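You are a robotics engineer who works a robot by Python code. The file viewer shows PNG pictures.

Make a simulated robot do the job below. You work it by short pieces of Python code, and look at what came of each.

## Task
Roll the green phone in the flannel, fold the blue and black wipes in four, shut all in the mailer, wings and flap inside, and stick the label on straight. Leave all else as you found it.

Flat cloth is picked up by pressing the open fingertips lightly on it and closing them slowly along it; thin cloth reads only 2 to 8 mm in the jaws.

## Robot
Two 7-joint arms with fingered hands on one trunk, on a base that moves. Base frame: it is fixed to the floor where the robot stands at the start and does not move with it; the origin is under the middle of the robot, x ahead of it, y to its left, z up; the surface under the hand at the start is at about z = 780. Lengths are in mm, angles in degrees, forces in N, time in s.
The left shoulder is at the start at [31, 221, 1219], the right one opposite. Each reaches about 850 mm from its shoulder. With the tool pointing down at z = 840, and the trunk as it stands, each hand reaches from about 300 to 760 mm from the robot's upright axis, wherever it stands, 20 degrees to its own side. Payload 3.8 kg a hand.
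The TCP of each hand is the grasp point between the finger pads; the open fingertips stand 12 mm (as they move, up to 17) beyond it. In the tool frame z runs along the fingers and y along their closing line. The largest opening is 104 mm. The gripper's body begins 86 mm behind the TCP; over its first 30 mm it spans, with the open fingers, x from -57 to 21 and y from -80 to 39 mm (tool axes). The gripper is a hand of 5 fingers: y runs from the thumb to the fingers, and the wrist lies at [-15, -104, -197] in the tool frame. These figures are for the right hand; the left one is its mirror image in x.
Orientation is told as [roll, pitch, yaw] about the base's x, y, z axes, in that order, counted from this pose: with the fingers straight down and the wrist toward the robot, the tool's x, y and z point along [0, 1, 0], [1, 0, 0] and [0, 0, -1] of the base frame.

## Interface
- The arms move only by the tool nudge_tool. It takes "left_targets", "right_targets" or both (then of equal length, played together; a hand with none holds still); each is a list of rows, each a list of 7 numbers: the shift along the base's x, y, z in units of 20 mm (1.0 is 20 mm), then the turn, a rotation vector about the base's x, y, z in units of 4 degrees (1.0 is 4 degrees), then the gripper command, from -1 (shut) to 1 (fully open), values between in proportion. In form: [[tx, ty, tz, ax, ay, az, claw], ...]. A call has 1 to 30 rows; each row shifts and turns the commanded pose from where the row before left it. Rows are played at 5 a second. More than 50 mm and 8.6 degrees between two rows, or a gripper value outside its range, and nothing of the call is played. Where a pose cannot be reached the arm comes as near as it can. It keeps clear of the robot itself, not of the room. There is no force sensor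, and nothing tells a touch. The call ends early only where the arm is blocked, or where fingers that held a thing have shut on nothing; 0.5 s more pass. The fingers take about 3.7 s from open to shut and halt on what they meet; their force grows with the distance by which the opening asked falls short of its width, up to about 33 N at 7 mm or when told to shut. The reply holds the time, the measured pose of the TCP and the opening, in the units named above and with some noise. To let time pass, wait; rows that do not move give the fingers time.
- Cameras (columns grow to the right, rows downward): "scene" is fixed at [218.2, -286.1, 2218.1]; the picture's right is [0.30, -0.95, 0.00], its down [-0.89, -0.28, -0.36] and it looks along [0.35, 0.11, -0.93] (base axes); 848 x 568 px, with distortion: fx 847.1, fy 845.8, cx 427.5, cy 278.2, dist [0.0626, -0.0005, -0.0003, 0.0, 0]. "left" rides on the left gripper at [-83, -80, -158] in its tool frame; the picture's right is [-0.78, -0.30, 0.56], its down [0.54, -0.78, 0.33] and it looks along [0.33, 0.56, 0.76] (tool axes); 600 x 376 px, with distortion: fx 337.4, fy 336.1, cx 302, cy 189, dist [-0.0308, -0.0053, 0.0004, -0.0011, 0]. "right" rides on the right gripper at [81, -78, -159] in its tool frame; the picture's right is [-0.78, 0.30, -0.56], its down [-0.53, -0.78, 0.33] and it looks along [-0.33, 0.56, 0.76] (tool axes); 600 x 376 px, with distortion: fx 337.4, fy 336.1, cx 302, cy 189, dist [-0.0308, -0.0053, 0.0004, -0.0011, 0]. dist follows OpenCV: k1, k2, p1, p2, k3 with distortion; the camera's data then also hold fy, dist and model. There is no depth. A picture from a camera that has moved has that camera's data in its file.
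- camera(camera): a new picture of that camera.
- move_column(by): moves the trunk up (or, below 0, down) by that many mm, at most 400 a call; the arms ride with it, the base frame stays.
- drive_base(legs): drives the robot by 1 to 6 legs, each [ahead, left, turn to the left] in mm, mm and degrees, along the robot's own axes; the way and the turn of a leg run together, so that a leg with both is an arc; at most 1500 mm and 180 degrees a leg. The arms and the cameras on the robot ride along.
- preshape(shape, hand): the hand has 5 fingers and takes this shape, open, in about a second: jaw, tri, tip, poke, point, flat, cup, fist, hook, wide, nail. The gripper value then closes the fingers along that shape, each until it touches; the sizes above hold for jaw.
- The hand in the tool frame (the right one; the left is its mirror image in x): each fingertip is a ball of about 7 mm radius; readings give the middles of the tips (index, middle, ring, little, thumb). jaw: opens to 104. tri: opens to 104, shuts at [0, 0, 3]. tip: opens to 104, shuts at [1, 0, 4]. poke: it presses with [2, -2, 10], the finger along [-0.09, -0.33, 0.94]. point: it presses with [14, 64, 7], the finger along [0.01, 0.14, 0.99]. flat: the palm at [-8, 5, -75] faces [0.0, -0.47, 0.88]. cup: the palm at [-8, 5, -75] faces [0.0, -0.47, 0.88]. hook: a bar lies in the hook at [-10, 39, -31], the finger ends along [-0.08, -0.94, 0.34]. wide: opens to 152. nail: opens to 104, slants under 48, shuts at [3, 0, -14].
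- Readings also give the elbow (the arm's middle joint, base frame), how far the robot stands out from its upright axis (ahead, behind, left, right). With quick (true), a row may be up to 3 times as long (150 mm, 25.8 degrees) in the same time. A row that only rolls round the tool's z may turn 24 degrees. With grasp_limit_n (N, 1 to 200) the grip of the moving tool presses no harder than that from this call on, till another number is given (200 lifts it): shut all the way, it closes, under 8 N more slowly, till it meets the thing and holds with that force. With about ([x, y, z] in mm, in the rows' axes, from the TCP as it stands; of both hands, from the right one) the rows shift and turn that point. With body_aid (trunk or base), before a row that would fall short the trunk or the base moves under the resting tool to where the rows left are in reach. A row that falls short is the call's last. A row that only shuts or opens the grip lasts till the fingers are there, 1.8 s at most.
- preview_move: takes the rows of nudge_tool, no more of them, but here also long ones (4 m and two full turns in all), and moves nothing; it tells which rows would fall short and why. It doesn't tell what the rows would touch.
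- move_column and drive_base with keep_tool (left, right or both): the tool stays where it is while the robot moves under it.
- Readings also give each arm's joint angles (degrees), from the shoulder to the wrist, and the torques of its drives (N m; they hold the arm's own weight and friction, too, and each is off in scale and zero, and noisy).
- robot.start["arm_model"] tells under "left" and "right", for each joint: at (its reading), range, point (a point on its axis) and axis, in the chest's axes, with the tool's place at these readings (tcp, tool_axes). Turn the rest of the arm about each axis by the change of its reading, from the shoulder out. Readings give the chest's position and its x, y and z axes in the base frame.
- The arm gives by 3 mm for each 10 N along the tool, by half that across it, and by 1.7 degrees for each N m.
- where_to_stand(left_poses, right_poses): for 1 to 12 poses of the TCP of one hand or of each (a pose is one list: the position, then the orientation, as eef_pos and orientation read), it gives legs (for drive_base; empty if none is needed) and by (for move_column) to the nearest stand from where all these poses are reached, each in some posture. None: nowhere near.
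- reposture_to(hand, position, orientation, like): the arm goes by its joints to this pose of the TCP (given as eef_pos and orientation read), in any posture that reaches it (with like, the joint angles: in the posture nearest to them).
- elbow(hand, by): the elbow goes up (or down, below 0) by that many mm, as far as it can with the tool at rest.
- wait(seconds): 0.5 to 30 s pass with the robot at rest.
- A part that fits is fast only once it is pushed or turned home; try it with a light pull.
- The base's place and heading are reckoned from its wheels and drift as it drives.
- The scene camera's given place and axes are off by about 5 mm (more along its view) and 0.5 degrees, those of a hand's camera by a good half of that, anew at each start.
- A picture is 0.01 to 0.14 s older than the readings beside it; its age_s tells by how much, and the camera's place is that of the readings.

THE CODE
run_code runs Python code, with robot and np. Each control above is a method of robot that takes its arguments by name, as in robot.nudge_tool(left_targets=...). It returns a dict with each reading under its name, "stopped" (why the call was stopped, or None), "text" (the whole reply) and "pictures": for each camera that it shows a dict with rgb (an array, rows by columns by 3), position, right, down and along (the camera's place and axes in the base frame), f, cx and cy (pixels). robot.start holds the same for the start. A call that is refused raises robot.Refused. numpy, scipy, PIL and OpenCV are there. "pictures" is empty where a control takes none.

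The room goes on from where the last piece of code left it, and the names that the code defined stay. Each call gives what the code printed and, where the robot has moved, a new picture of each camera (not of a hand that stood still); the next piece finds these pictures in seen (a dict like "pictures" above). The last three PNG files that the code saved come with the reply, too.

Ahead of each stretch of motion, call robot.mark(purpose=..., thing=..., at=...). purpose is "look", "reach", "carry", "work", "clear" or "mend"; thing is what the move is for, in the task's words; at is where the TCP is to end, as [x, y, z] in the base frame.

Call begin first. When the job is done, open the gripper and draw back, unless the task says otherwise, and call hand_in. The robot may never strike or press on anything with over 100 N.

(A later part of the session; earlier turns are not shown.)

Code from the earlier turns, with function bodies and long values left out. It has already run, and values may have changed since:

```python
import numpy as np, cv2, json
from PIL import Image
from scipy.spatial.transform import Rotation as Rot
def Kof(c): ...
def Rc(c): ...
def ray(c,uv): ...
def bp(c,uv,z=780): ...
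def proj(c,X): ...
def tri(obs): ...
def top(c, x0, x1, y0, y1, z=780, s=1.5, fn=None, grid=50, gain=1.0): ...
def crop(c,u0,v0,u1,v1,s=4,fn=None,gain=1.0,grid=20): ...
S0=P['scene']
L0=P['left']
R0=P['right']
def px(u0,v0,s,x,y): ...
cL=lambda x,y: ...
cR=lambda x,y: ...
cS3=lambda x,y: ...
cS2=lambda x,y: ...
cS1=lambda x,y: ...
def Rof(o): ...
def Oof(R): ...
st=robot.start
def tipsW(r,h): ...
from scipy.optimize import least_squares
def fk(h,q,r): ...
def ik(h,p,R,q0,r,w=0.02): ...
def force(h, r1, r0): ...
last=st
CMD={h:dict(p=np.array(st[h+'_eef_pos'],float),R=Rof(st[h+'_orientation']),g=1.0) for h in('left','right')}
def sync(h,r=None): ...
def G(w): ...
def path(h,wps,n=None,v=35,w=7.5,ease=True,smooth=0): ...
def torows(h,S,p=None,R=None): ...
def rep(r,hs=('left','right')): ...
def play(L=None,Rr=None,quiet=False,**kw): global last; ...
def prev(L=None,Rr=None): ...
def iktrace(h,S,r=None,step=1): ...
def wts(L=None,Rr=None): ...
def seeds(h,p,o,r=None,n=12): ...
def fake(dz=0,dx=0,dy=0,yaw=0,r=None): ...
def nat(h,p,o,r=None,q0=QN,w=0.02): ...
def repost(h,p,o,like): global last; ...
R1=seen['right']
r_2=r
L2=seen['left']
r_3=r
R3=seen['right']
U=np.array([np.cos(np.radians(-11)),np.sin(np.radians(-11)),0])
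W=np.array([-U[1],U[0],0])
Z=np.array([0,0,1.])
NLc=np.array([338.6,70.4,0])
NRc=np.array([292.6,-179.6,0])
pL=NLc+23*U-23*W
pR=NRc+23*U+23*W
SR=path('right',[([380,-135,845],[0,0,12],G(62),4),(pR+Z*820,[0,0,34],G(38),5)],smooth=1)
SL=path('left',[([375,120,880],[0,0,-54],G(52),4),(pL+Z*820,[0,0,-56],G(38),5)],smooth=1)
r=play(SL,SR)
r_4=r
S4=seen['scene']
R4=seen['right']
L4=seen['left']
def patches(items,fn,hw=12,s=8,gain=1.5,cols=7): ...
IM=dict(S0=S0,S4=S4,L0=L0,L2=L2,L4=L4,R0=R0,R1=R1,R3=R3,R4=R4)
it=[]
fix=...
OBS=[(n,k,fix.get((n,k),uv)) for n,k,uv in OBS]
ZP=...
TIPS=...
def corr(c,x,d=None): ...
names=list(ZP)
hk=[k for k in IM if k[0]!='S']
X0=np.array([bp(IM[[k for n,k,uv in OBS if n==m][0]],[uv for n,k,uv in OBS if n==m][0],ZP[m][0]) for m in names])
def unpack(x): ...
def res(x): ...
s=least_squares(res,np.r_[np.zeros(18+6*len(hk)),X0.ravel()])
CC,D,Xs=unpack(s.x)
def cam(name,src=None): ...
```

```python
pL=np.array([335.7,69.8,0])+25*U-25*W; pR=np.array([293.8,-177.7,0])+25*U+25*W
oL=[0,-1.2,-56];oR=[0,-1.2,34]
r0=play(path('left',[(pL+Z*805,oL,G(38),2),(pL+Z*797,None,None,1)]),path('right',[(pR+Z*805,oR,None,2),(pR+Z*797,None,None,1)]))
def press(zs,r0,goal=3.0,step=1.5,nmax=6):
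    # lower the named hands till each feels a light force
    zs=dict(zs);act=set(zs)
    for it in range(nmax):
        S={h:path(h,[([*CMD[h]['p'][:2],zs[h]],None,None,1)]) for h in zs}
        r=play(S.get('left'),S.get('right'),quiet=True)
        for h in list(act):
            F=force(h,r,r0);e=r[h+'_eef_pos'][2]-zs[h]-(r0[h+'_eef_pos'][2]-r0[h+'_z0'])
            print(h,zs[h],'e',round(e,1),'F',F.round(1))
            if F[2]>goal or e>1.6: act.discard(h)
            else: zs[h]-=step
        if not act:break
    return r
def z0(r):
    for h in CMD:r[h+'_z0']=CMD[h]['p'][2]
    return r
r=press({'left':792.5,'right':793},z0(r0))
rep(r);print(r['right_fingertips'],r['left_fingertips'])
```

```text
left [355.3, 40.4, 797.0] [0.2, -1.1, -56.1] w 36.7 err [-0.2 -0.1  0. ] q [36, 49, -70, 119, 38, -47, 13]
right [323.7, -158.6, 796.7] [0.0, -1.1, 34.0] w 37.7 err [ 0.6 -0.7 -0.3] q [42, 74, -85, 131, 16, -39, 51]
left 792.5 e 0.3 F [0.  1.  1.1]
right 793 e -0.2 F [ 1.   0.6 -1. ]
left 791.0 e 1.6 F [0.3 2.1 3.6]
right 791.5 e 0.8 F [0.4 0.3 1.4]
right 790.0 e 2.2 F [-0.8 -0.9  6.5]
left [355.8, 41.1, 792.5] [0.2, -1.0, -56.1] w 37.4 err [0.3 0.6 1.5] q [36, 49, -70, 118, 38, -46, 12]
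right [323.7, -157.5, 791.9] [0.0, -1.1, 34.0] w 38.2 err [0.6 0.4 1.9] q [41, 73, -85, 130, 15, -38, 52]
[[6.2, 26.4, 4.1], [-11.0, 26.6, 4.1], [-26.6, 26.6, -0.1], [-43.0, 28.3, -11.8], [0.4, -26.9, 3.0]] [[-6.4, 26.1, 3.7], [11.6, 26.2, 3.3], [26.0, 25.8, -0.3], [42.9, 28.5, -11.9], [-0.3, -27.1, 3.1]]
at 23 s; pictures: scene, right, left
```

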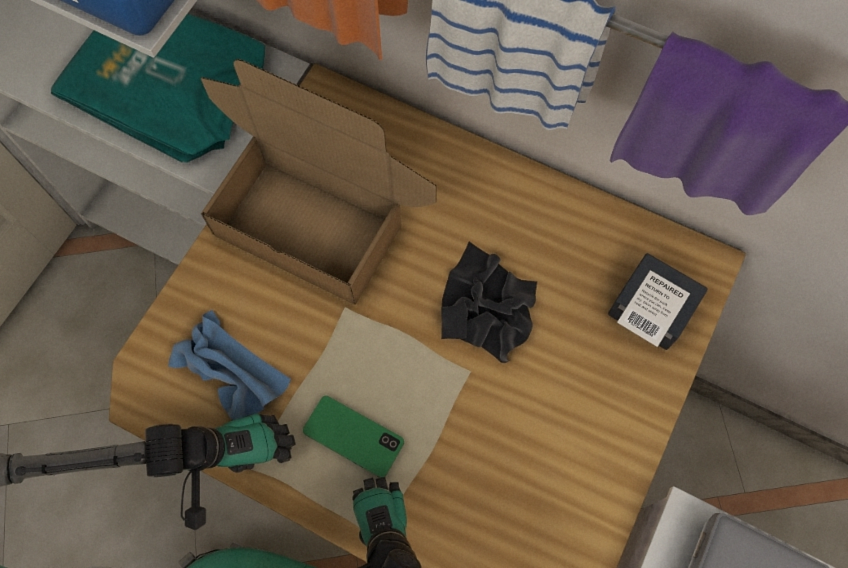

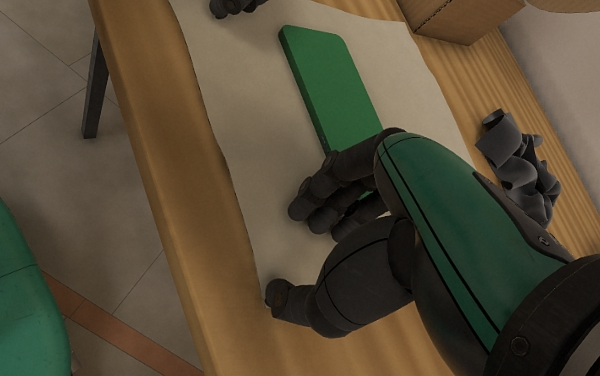

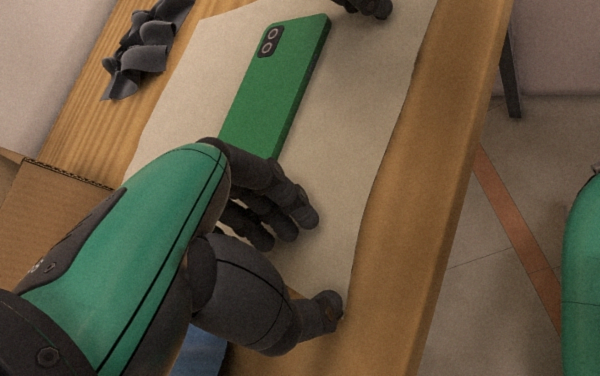

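```python
robot.mark(purpose='work',thing='flannel',at=list(CMD['right']['p']))
r=play(path('left',[(None,None,-1,9),(None,None,-1,2)]),path('right',[(None,None,-1,9),(None,None,-1,2)]),grasp_limit_n=20)
print(r['right_fingertips'],r['left_fingertips'])
def both(fn='c1.png',box=(200,150,420,376),s=3.5,gain=1.8,src=None):
    src=src or r['pictures']
    ims=[crop(src[h],*box,s,None,gain) for h in('left','right') if h in src]
    Image.fromarray(np.hstack(ims)).save(fn)
both()
```

```text
left [355.5, 41.2, 791.7] [0.2, -1.1, -56.1] w 0.0 err [0.  0.7 0.7] q [36, 49, -70, 118, 38, -46, 12]
right [323.5, -158.0, 790.5] [0.0, -1.2, 34.0] w 5.8 err [ 0.4 -0.1  0.5] q [41, 73, -85, 130, 15, -38, 52]
[[6.2, 10.0, 4.2], [-11.1, 9.0, 3.2], [-27.2, 4.9, 0.0], [-42.9, 6.7, -11.4], [1.0, -3.5, 1.3]] [[-6.0, 4.0, 5.4], [10.8, 1.4, 4.0], [27.2, -1.2, 1.5], [43.2, 0.6, -11.5], [1.2, -0.7, 3.2]]
Traceback (most recent call last):
  File "code24", line 9, in <module>
    both()
    ~~~~^^
  File "code24", line 8, in both
    Image.fromarray(np.hstack(ims)).save(fn)
                    ~~~~~~~~~^^^^^
ValueError: need at least one array to concatenate
at 28 s; pictures: scene, right, left
```

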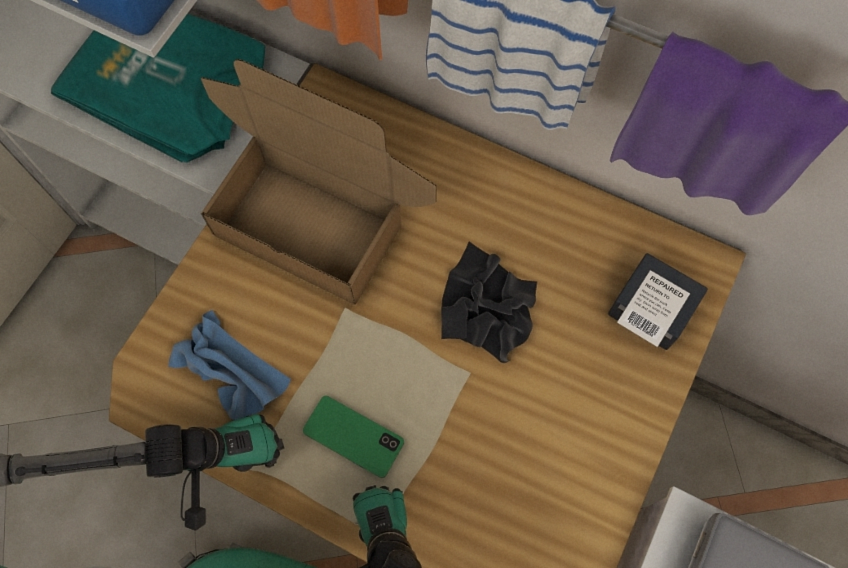

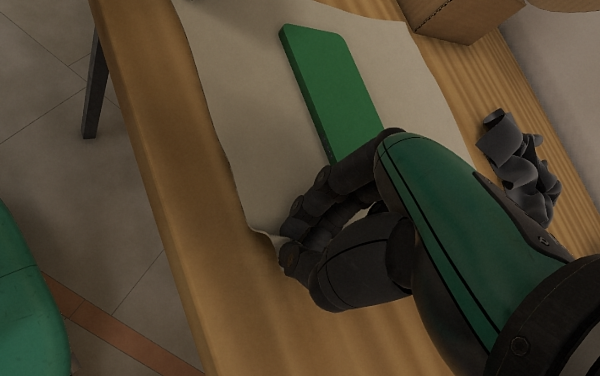

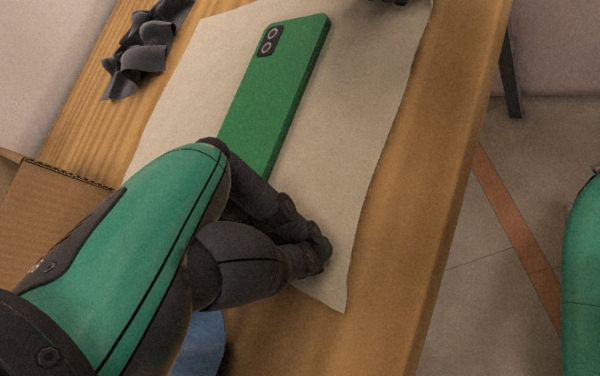

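```python
def snap(*names):
    return {n:robot.camera(camera=n)['pictures'][n] for n in (names or('scene','left','right'))}
def both(fn='c1.png',box=(200,150,420,376),s=3.5,gain=1.8,src=None):
    src=src or snap('left','right')
    ims=[crop(src[h],*box,s,None,gain) for h in('left','right') if h in src]
    Image.fromarray(np.hstack(ims)).save(fn)
both()
print(last['left_joint torques'],force('left',last,r0),force('right',last,r0))
```

```text
[10.73, 2.32, 6.93, 4.83, -0.1, 0.79, -0.08] [1.4437207  0.5108746  2.01394276] [ 2.57256906  1.95757522 -0.34876919]
at 31 s; pictures: c1.png
```

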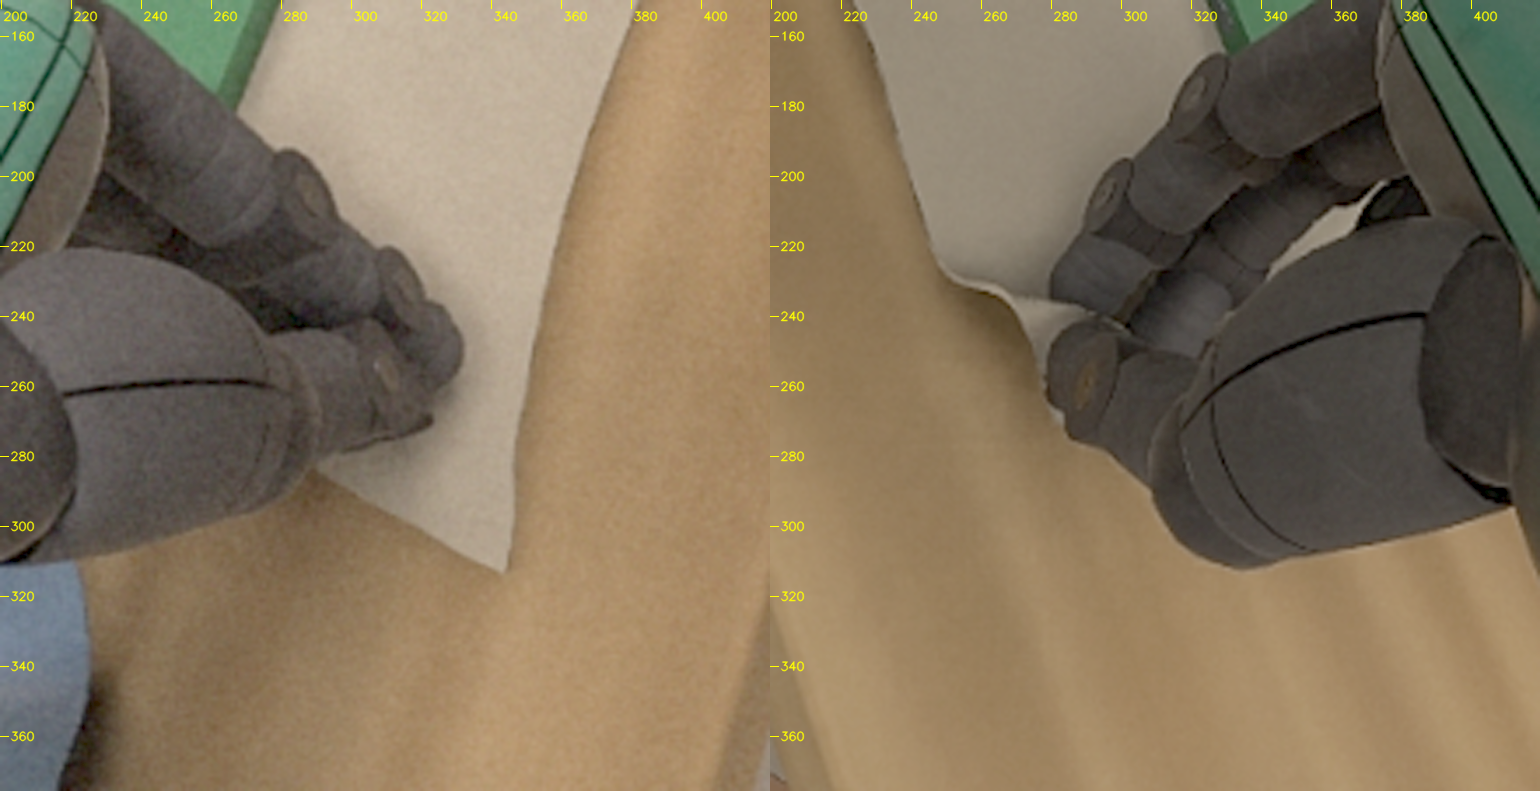

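```python
robot.mark(purpose='mend',thing='flannel',at=list(pL+Z*790))
pL=np.array([335.7,69.8,0])+27*U-27*W
r0=z0(play(path('left',[(pL+Z*798,[0,-2.5,-56],-1,1),(None,None,G(40),4),(None,None,G(40),3)])))
r=press({'left':790},r0,goal=5)
print(r['left_fingertips']);a=snap('left')
r=play(path('left',[(None,None,G(20),5),(CMD['left']['p']-Z*1,None,-1,5),(None,None,-1,1)]))
print(r['left_fingertips'],force('left',r,r0))
b=snap('left')
Image.fromarray(np.hstack([crop(x['left'],200,150,420,376,3.5,None,1.8) for x in(a,b)])).save('c1.png')
```

```text
left [357.3, 38.6, 797.9] [-0.2, -2.5, -56.0] w 36.1 err [ 0.2  0.5 -0.1] q [36, 50, -70, 119, 38, -45, 12]
left 790 e 3.2 F [-0.1  0.4  7.3]
[[-5.8, 27.5, 3.5], [11.3, 26.1, 4.6], [27.7, 27.6, -0.2], [42.9, 28.7, -12.0], [0.5, -27.7, 2.8]]
left [357.1, 38.2, 791.4] [-0.2, -2.7, -56.1] w 0.0 err [0.  0.1 2.4] q [35, 49, -70, 118, 38, -44, 12]
[[-5.7, 7.0, 4.2], [11.0, 6.4, 3.9], [28.1, 1.4, 1.1], [42.9, 3.6, -12.0], [1.1, -3.3, 3.1]] [0.28545281 0.37255989 5.81628001]
at 40 s; pictures: scene, c1.png
```

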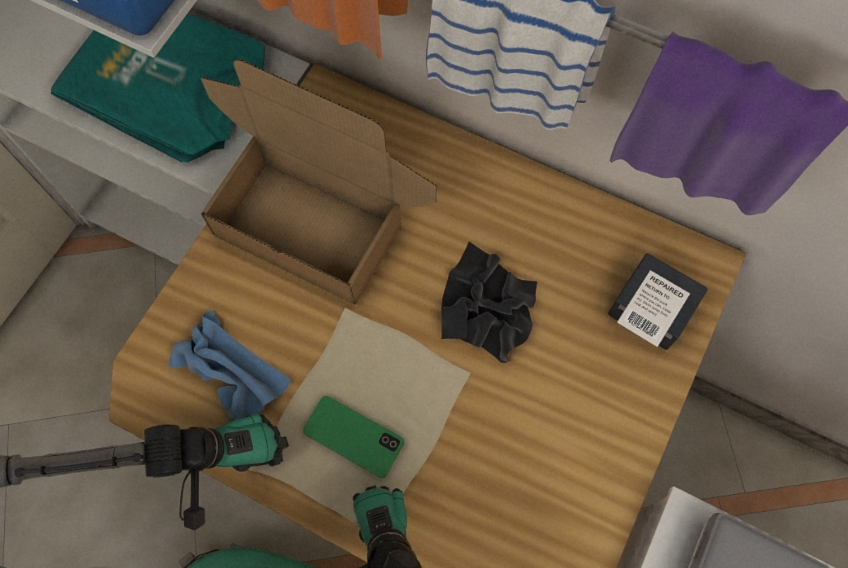

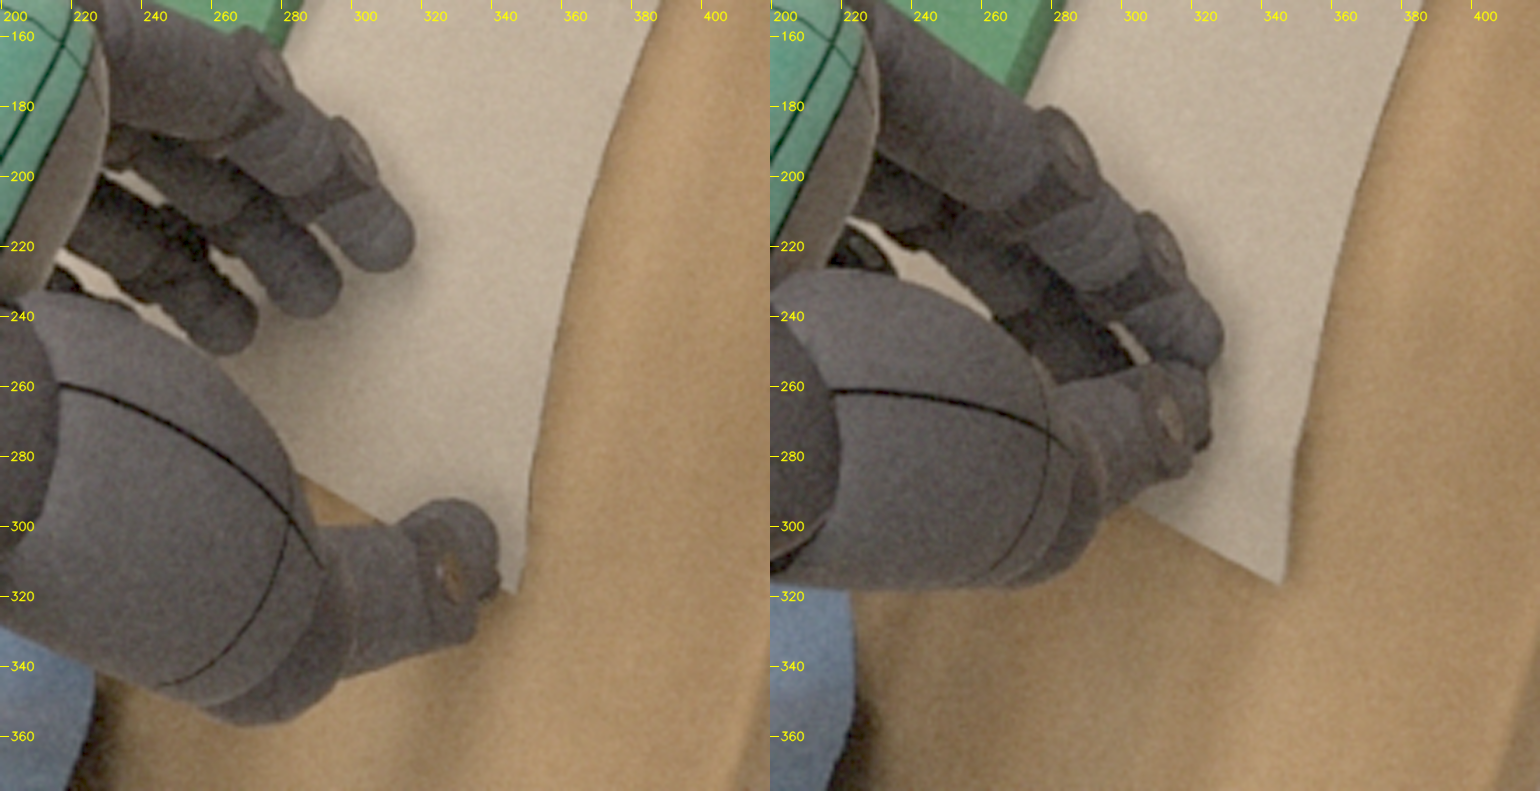

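```python
Lp=cam('left',b);c=bp(Lp,(345.5,316.5),781.5);print(c)
c[2]=0
pL=c+41*U-21*W
robot.mark(purpose='mend',thing='flannel',at=list(pL+Z*790))
S=path('left',[(CMD['left']['p']*[1,1,0]+Z*799,[0,-1.5,-50],-1,1),(pL+Z*802,[0,-1.5,-11],G(52),6),(pL+Z*797,None,G(52),4)])
iktrace('left',S,step=10)
r0=z0(play(S))
r=press({'left':791},r0,goal=3,step=1)
print(r['left_fingertips']);a=snap('left')
r=play(path('left',[(None,None,G(30),8)]));print(r['left_fingertips'],force('left',r,r0))
b=snap('left')
Image.fromarray(np.hstack([crop(x['left'],200,150,420,376,3.5,None,1.8) for x in(a,b)])).save('c1.png')
```

```text
[334.47344652  63.76568535 781.5       ]
0 [357.  38. 799.] [  0.  -1. -50.] [ 33.  48. -68. 120.  31. -49.  21.] 0.0 0.0 elbow [ 145.  420. 1037.]
10 [371.  35. 797.] [  0.  -1. -11.] [ 22.  35. -62. 120.  -0. -74.  58.] 0.0 0.0 elbow [121. 366. 982.]
left [371.4, 35.9, 797.2] [-0.2, -1.6, -11.0] w 49.8 err [0.7 0.6 0.2] q [22, 35, -62, 121, 0, -74, 58]
left 791 e 2.4 F [0.7 0.3 4.6]
[[-6.7, 31.5, 3.5], [11.2, 33.4, 3.8], [27.7, 33.7, -0.1], [42.7, 34.6, -11.9], [0.6, -34.6, 2.5]]
left [371.1, 35.2, 793.5] [-0.2, -1.6, -11.0] w 27.8 err [ 0.4 -0.1  2.5] q [22, 35, -62, 120, 0, -74, 59]
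[[-6.0, 22.2, 4.3], [11.4, 21.4, 4.4], [28.2, 22.6, 0.0], [42.5, 23.8, -11.9], [0.3, -20.3, 2.8]] [ 1.59195148 -0.67650725  4.25812336]
at 46 s; pictures: scene, left, c1.png
```

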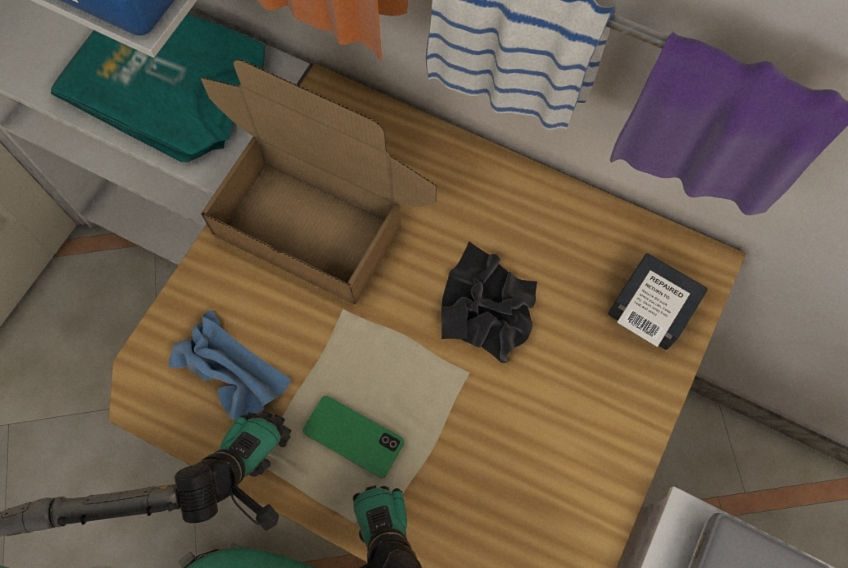

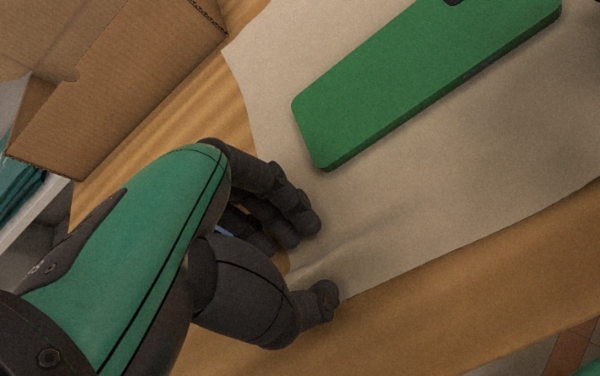

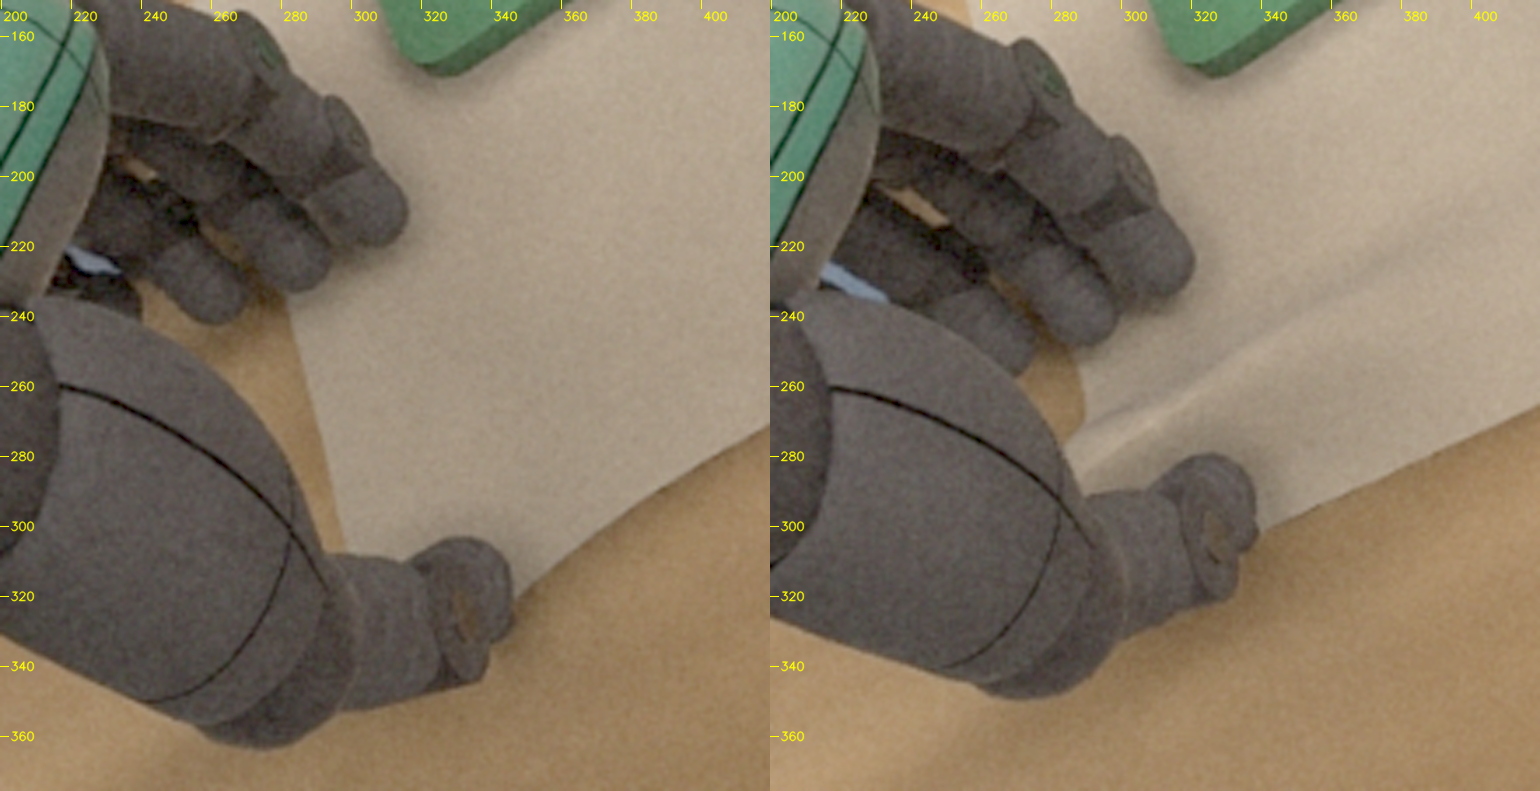

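```python
r=play(path('left',[(None,None,-1,8),(None,None,-1,1)]));print(r['left_fingertips'],force('left',r,r0))
p=snap();both(src=p)
top(cam('scene',p),260,700,-300,130,z=785,s=2.4,fn='t1.png',gain=1.2)
```

```text
left [370.4, 35.4, 792.0] [-0.2, -1.6, -11.0] w 7.7 err [-0.3  0.1  1. ] q [21, 35, -62, 120, -1, -74, 59]
[[-5.8, 11.2, 3.9], [10.2, 7.2, 2.4], [27.4, 5.7, -0.4], [43.3, 7.8, -11.5], [-1.2, -2.0, -0.4]] [ 0.8163938  -1.25334778  1.82057426]
at 49 s; pictures: scene, left, c1.png, t1.png
```

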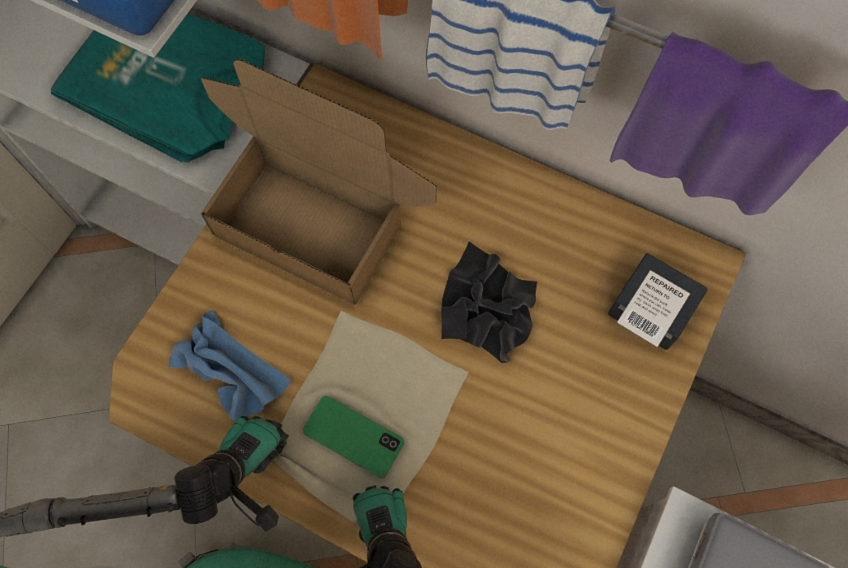

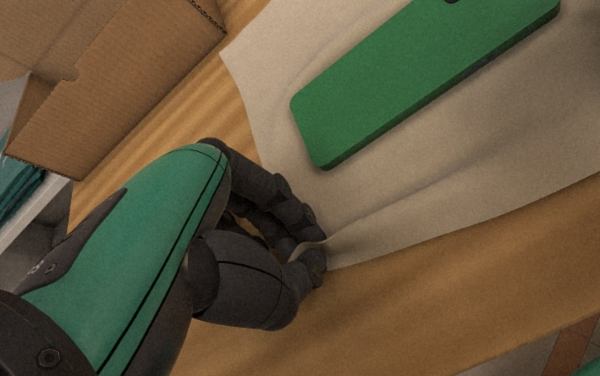

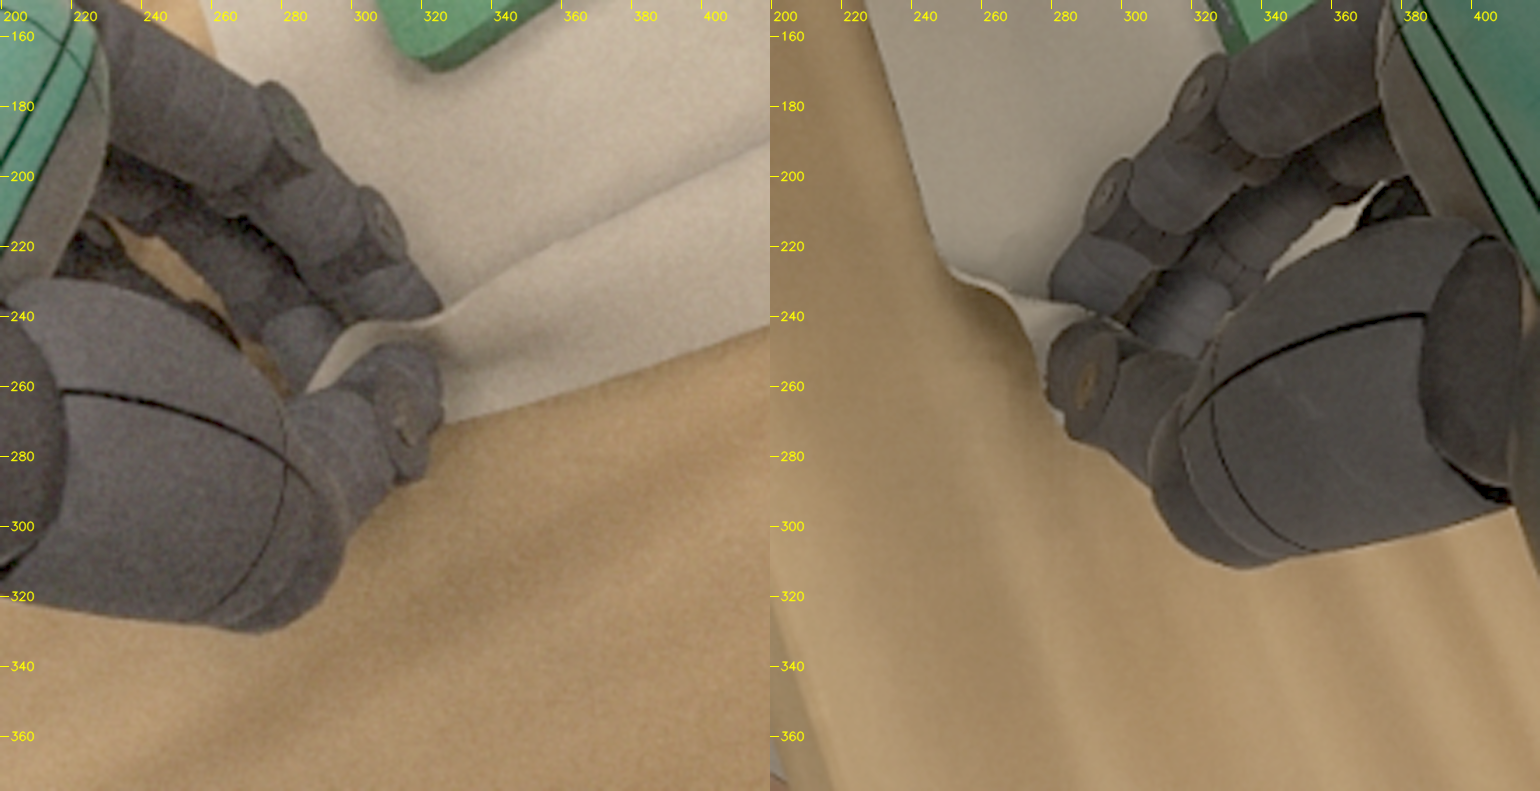

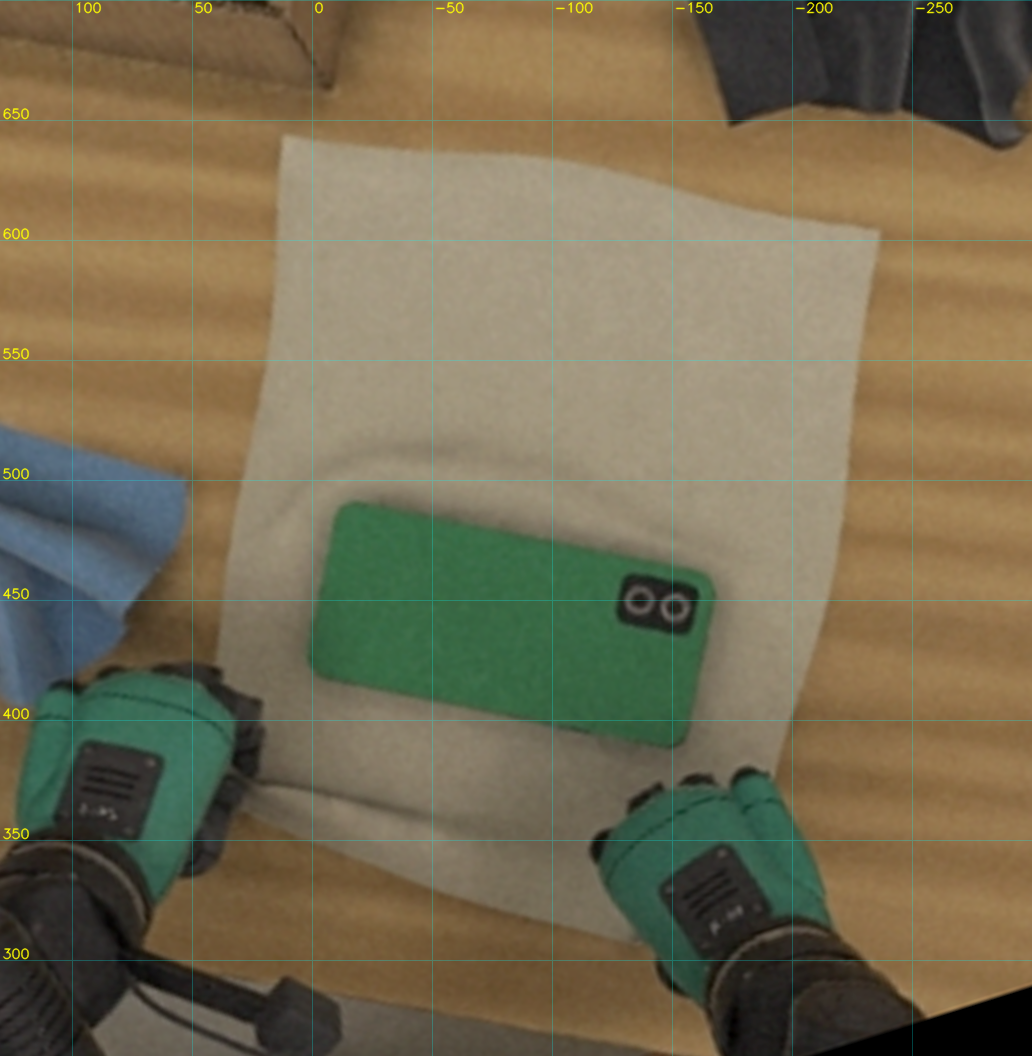

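```python
C0=np.array([440,-83.5,0.])
def uw(p,C=None): 
    d=np.array(p,float)-(C0 if C is None else C);return np.array([d@U,d@W,p[2]]).round(1)
def Pw(u,w,z,C=None): return (C0 if C is None else C)*[1,1,0]+u*U+w*W+z*Z
def turn(R,ax,deg): return Rot.from_rotvec(np.array(ax)*np.radians(deg)).as_matrix()@R
def arc(h,uc,zend,uend,Hh,pitch,n=14,wend=None,yaw=0):
    u0,w0,z0_=uw(CMD[h]['p']);R=CMD[h]['R'];S=[];wend=w0 if wend is None else wend
    for i in range(1,n+1):
        s=i/n;s=.5*s+.5*(3*s*s-2*s**3);a=np.pi*s
        u=(u0+uend)/2+(u0-uend)/2*np.cos(a)
        S.append([Pw(u,w0+(wend-w0)*s,z0_+(zend-z0_)*s+Hh*np.sin(a)),turn(turn(R,Z,yaw*s),W,pitch*s),-1])
    return S
print(uw(CMD['left']['p']),uw(CMD['right']['p']))
SL=arc('left',0,812,8,40,25,wend=102);SR=arc('right',0,812,14,46,25,wend=-96,yaw=-15)
iktrace('left',SL,step=13);iktrace('right',SR,step=13)
robot.mark(purpose='work',thing='flannel',at=list(SR[-1][0]))
r=play(SL,SR)
p=snap();both(src=p,box=(150,100,450,376),s=2.6)
top(cam('scene',p),260,700,-300,130,z=790,s=2.4,fn='t1.png',gain=1.2)
```

```text
[-90.7 103.4 791. ] [-100.5  -95.4  790. ]
0 [371.  35. 797.] [  0.  -0. -11.] [ 22.  34. -61. 120.   1. -75.  58.] 0.0 0.0 elbow [124. 365. 981.]
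13 [467.  15. 812.] [  0.  24. -11.] [ 43.  14. -53.  85.  31. -88.  38.] 0.0 0.0 elbow [ 227.  270. 1006.]
0 [ 324. -158.  797.] [ 1. -0. 33.] [ 42.  73. -84. 131.  18. -39.  51.] 0.0 0.0 elbow [ 102. -492. 1133.]
13 [ 435. -180.  812.] [13. 20. 21.] [ 59.  57. -79. 101.  71. -56.  29.] 0.0 0.0 elbow [ 184. -450. 1118.]
left [467.6, 15.5, 812.9] [0.0, 23.3, -11.0] w 2.5 err [0.3 0.4 0.9] q [43, 15, -53, 85, 31, -88, 38]
right [436.3, -180.9, 812.0] [13.1, 20.4, 21.5] w 5.5 err [ 0.9 -0.5  0. ] q [60, 57, -80, 100, 72, -55, 28]
at 52 s; pictures: scene, right, left, c1.png, t1.png
```

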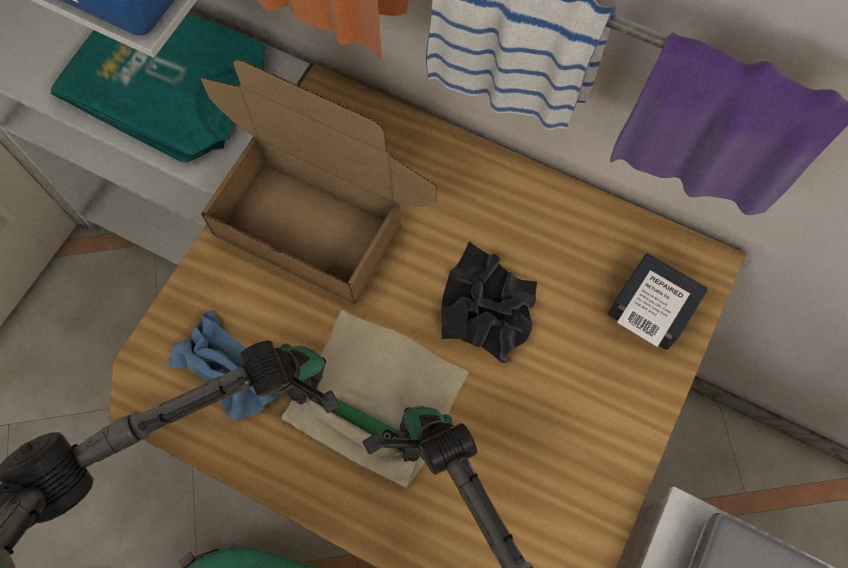

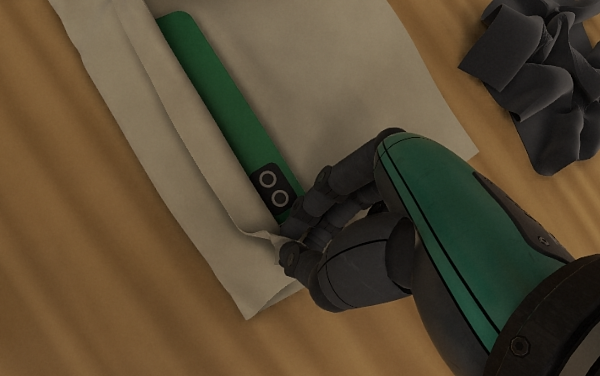

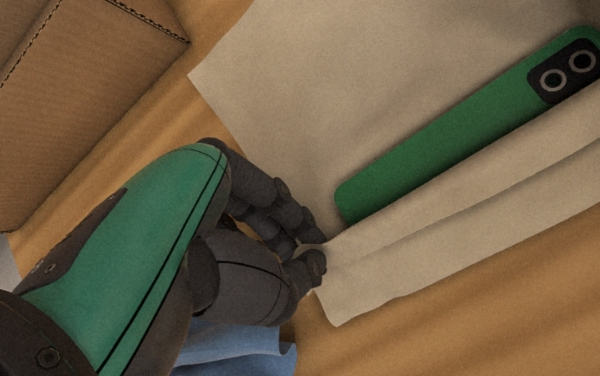

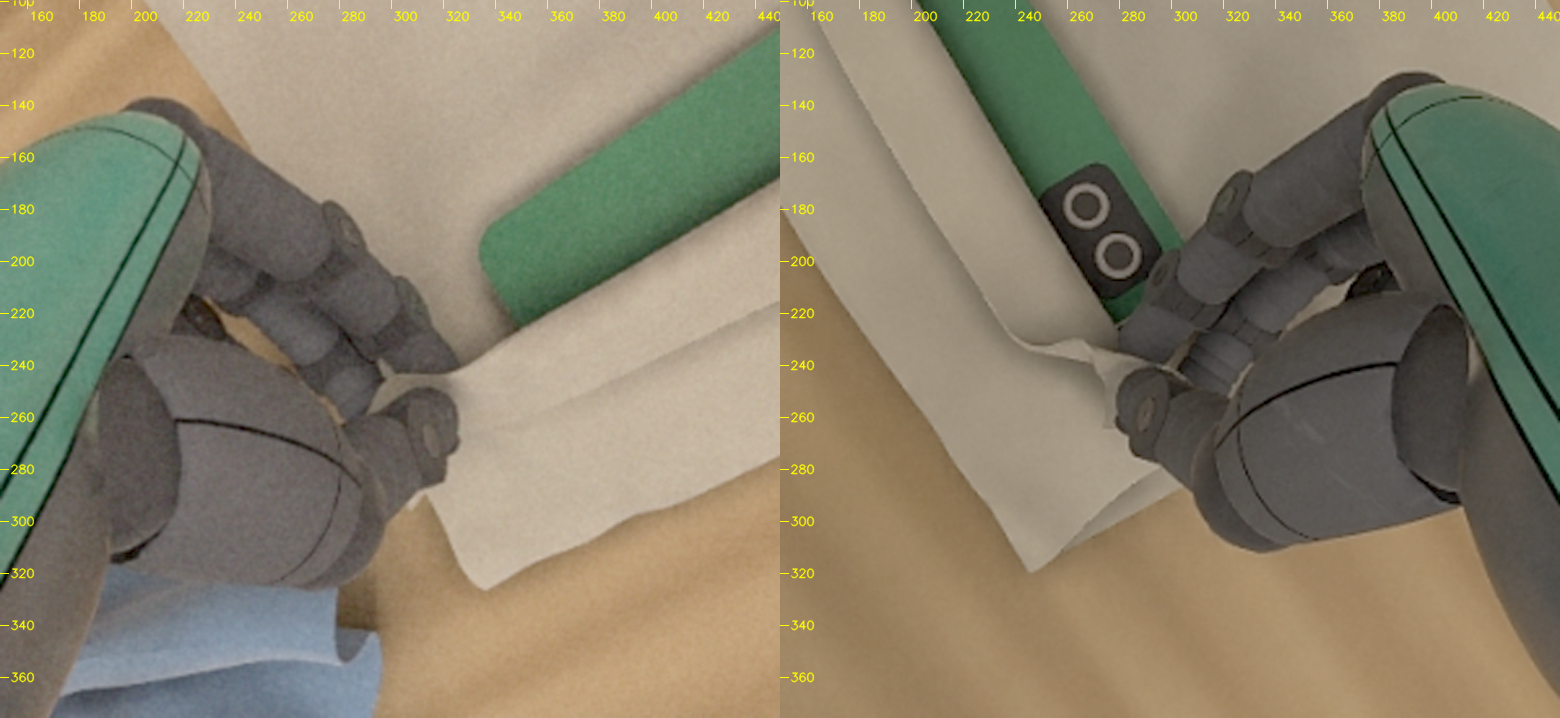

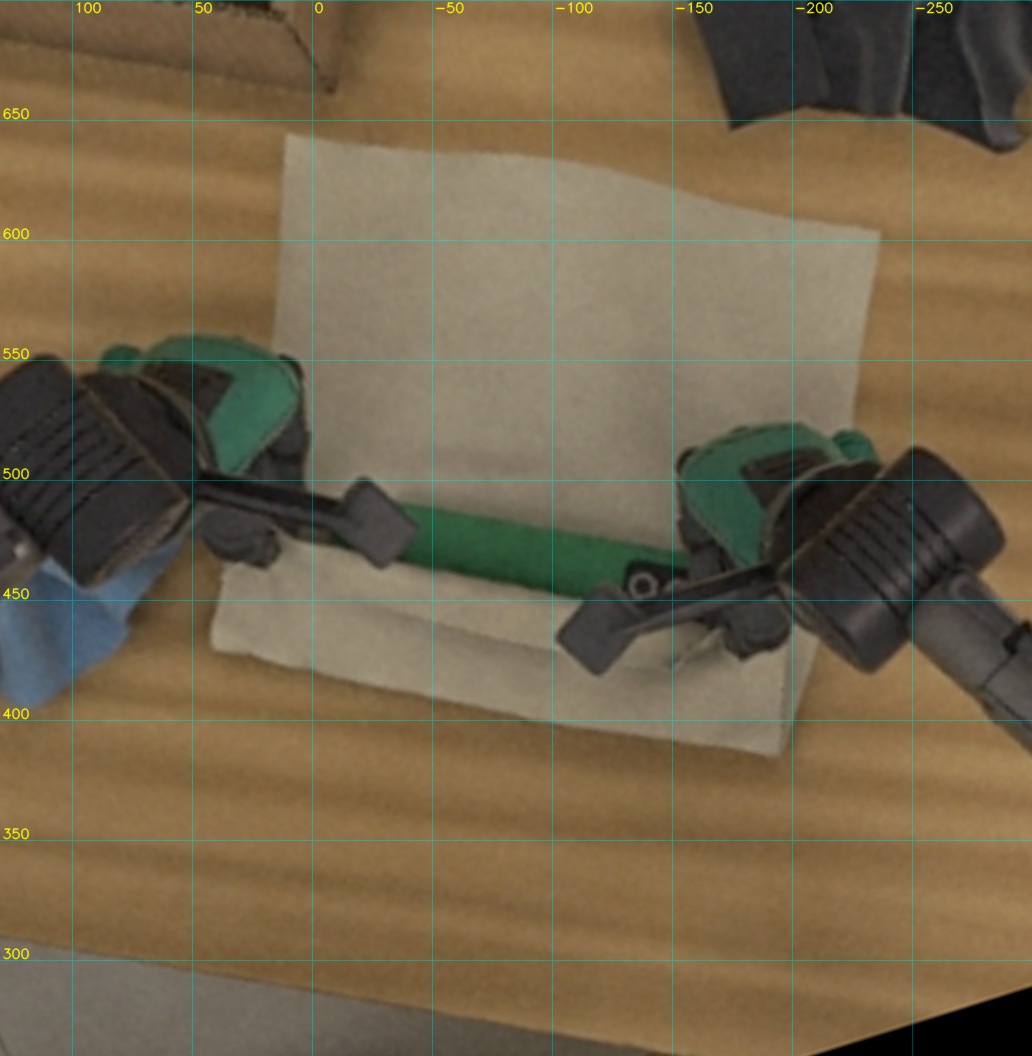

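```python
RL=CMD['left']['R'];RR=CMD['right']['R']
SL=path('left',[(Pw(12,102,804),turn(RL,W,-8),G(10),2),(Pw(20,103,799),turn(RL,W,-22),G(24),3),(Pw(34,104,795),[0,-6,-11],G(28),3),(Pw(66,104,795),None,G(30),5),(Pw(85,104,820),[0,-3,-20],G(36),3)])
SR=path('right',[(Pw(18,-98,804),turn(RR,W,-8),G(10),2),(Pw(25,-103,799),[0,3,17],G(24),3),(Pw(38,-105,794.5),[0,-6,15],G(28),3),(Pw(68,-105,794.5),None,G(30),5),(Pw(87,-105,820),[0,-3,20],G(36),3)])
robot.mark(purpose='work',thing='flannel',at=list(SR[-1][0]))
r=play(SL,SR)
p=snap()
top(cam('scene',p),260,700,-300,130,z=790,s=2.4,fn='t1.png',gain=1.2)
```

```text
left [543.4, 2.9, 820.3] [-0.2, -3.0, -19.8] w 35.6 err [0.1 0.5 0.3] q [42, 20, -57, 88, 20, -61, 36]
right [506.1, -203.6, 819.7] [0.2, -3.1, 20.0] w 35.1 err [ 0.7 -0.4 -0.3] q [58, 61, -82, 104, 40, -38, 43]
at 56 s; pictures: scene, right, left, t1.png
```

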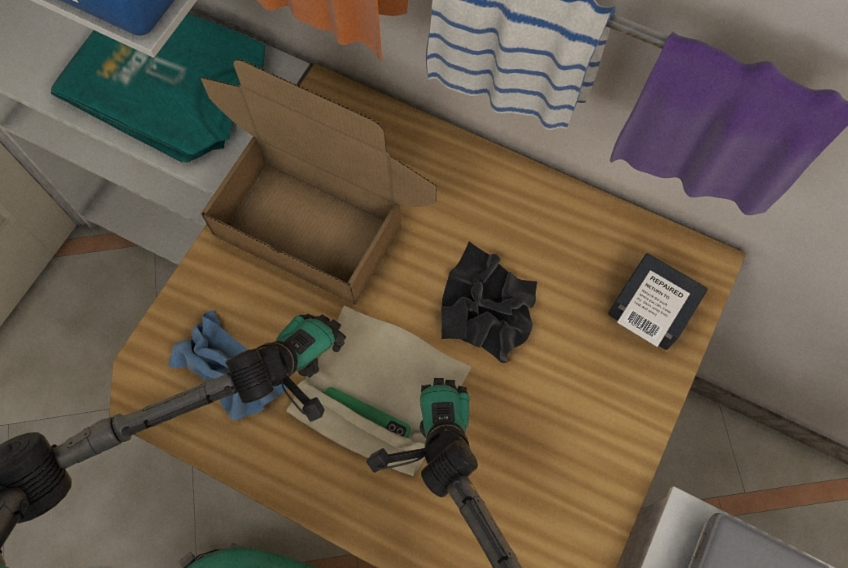

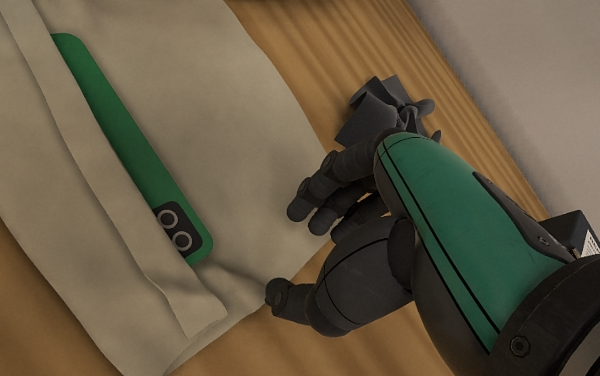

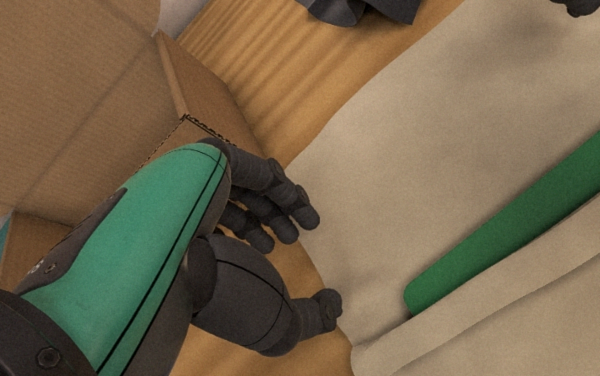

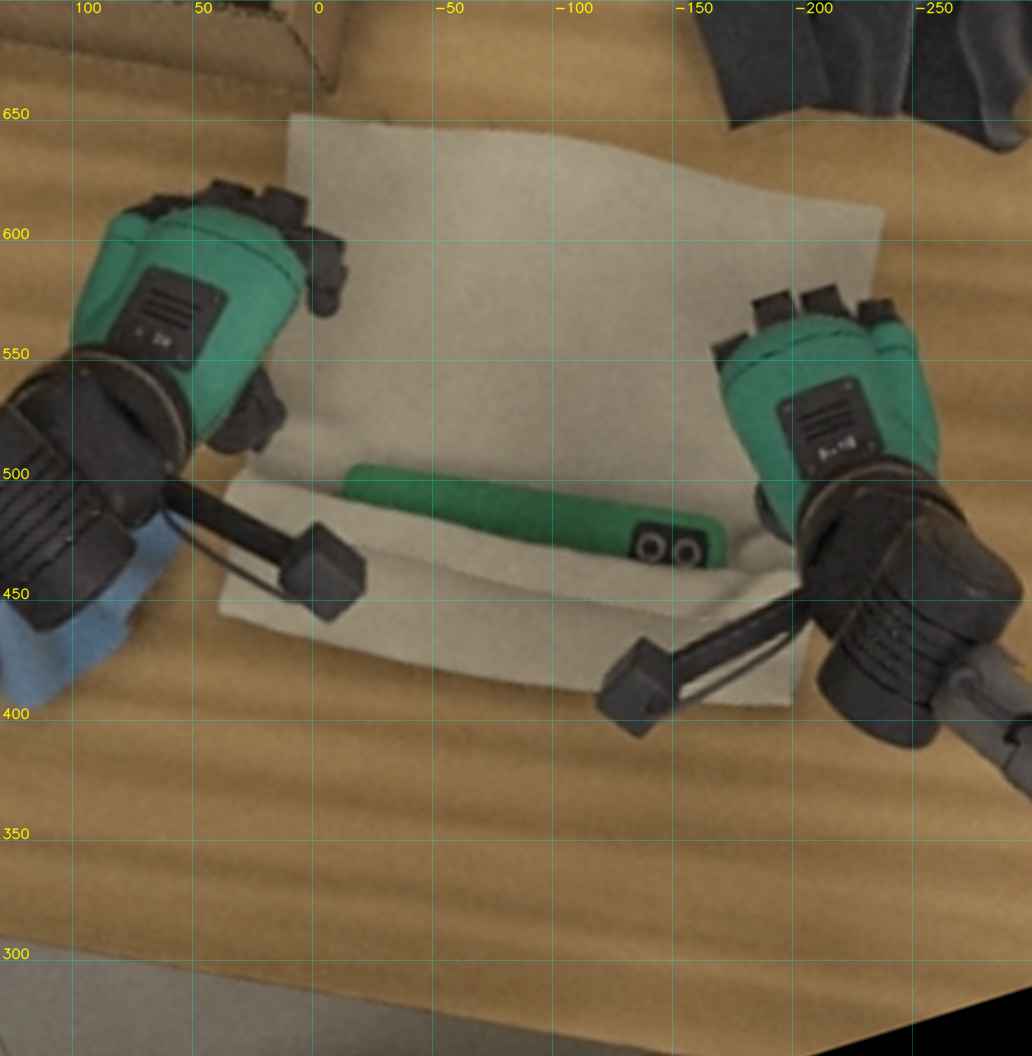

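```python
P5=p
crop(S0,160,520,340,568,6,'c1.png',gain=1.6,grid=10)
Image.fromarray(np.hstack([crop(L4,480,0,600,376,3,None,1.8),crop(R4,0,0,200,376,3,None,1.8)])).save('c2.png')
crop(P5['right'],0,0,300,376,3.4,'c3.png',1.5)
for uv in[(235,547),(186,558)]: print(tri([(corr(S0,CC['S']),uv),(corr(L4,CC['L']),(591,168))]))
for z in(200,300,400,500,600):
    print(z,bp(corr(L4,CC['L']),[(560,230),(556,300),(558,370),(575,185)],z).round(0)[:,:2].tolist(),bp(corr(R4,CC['R']),[(75,350),(55,280),(25,225)],z).round(0)[:,:2].tolist(),bp(S0,[(235,548),(280,556),(305,567)],z).round(0)[:,:2].tolist())
```

```text
(array([226.7,  16.2, 871.6]), [10.2, 10.2])
(array([214.5,  53.6, 960. ]), [31.0, 31.0])
200 [[224.0, -135.0], [231.0, -3.0], [227.0, 115.0], [198.0, -227.0]] [[215.0, -178.0], [236.0, -46.0], [233.0, 72.0]] [[213.0, 168.0], [227.0, 65.0], [222.0, 3.0]]
300 [[227.0, -110.0], [233.0, 5.0], [229.0, 108.0], [204.0, -190.0]] [[214.0, -173.0], [233.0, -58.0], [229.0, 45.0]] [[214.0, 145.0], [227.0, 47.0], [222.0, -11.0]]
400 [[230.0, -85.0], [235.0, 13.0], [232.0, 101.0], [211.0, -153.0]] [[213.0, -168.0], [229.0, -70.0], [226.0, 18.0]] [[214.0, 123.0], [226.0, 30.0], [222.0, -26.0]]
500 [[233.0, -60.0], [237.0, 21.0], [235.0, 94.0], [217.0, -117.0]] [[212.0, -163.0], [225.0, -82.0], [223.0, -9.0]] [[214.0, 100.0], [226.0, 13.0], [221.0, -40.0]]
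600 [[236.0, -35.0], [239.0, 29.0], [237.0, 86.0], [223.0, -80.0]] [[211.0, -158.0], [221.0, -94.0], [220.0, -36.0]] [[214.0, 78.0], [225.0, -5.0], [221.0, -54.0]]
at 56 s; pictures: c1.png, c2.png, c3.png
```

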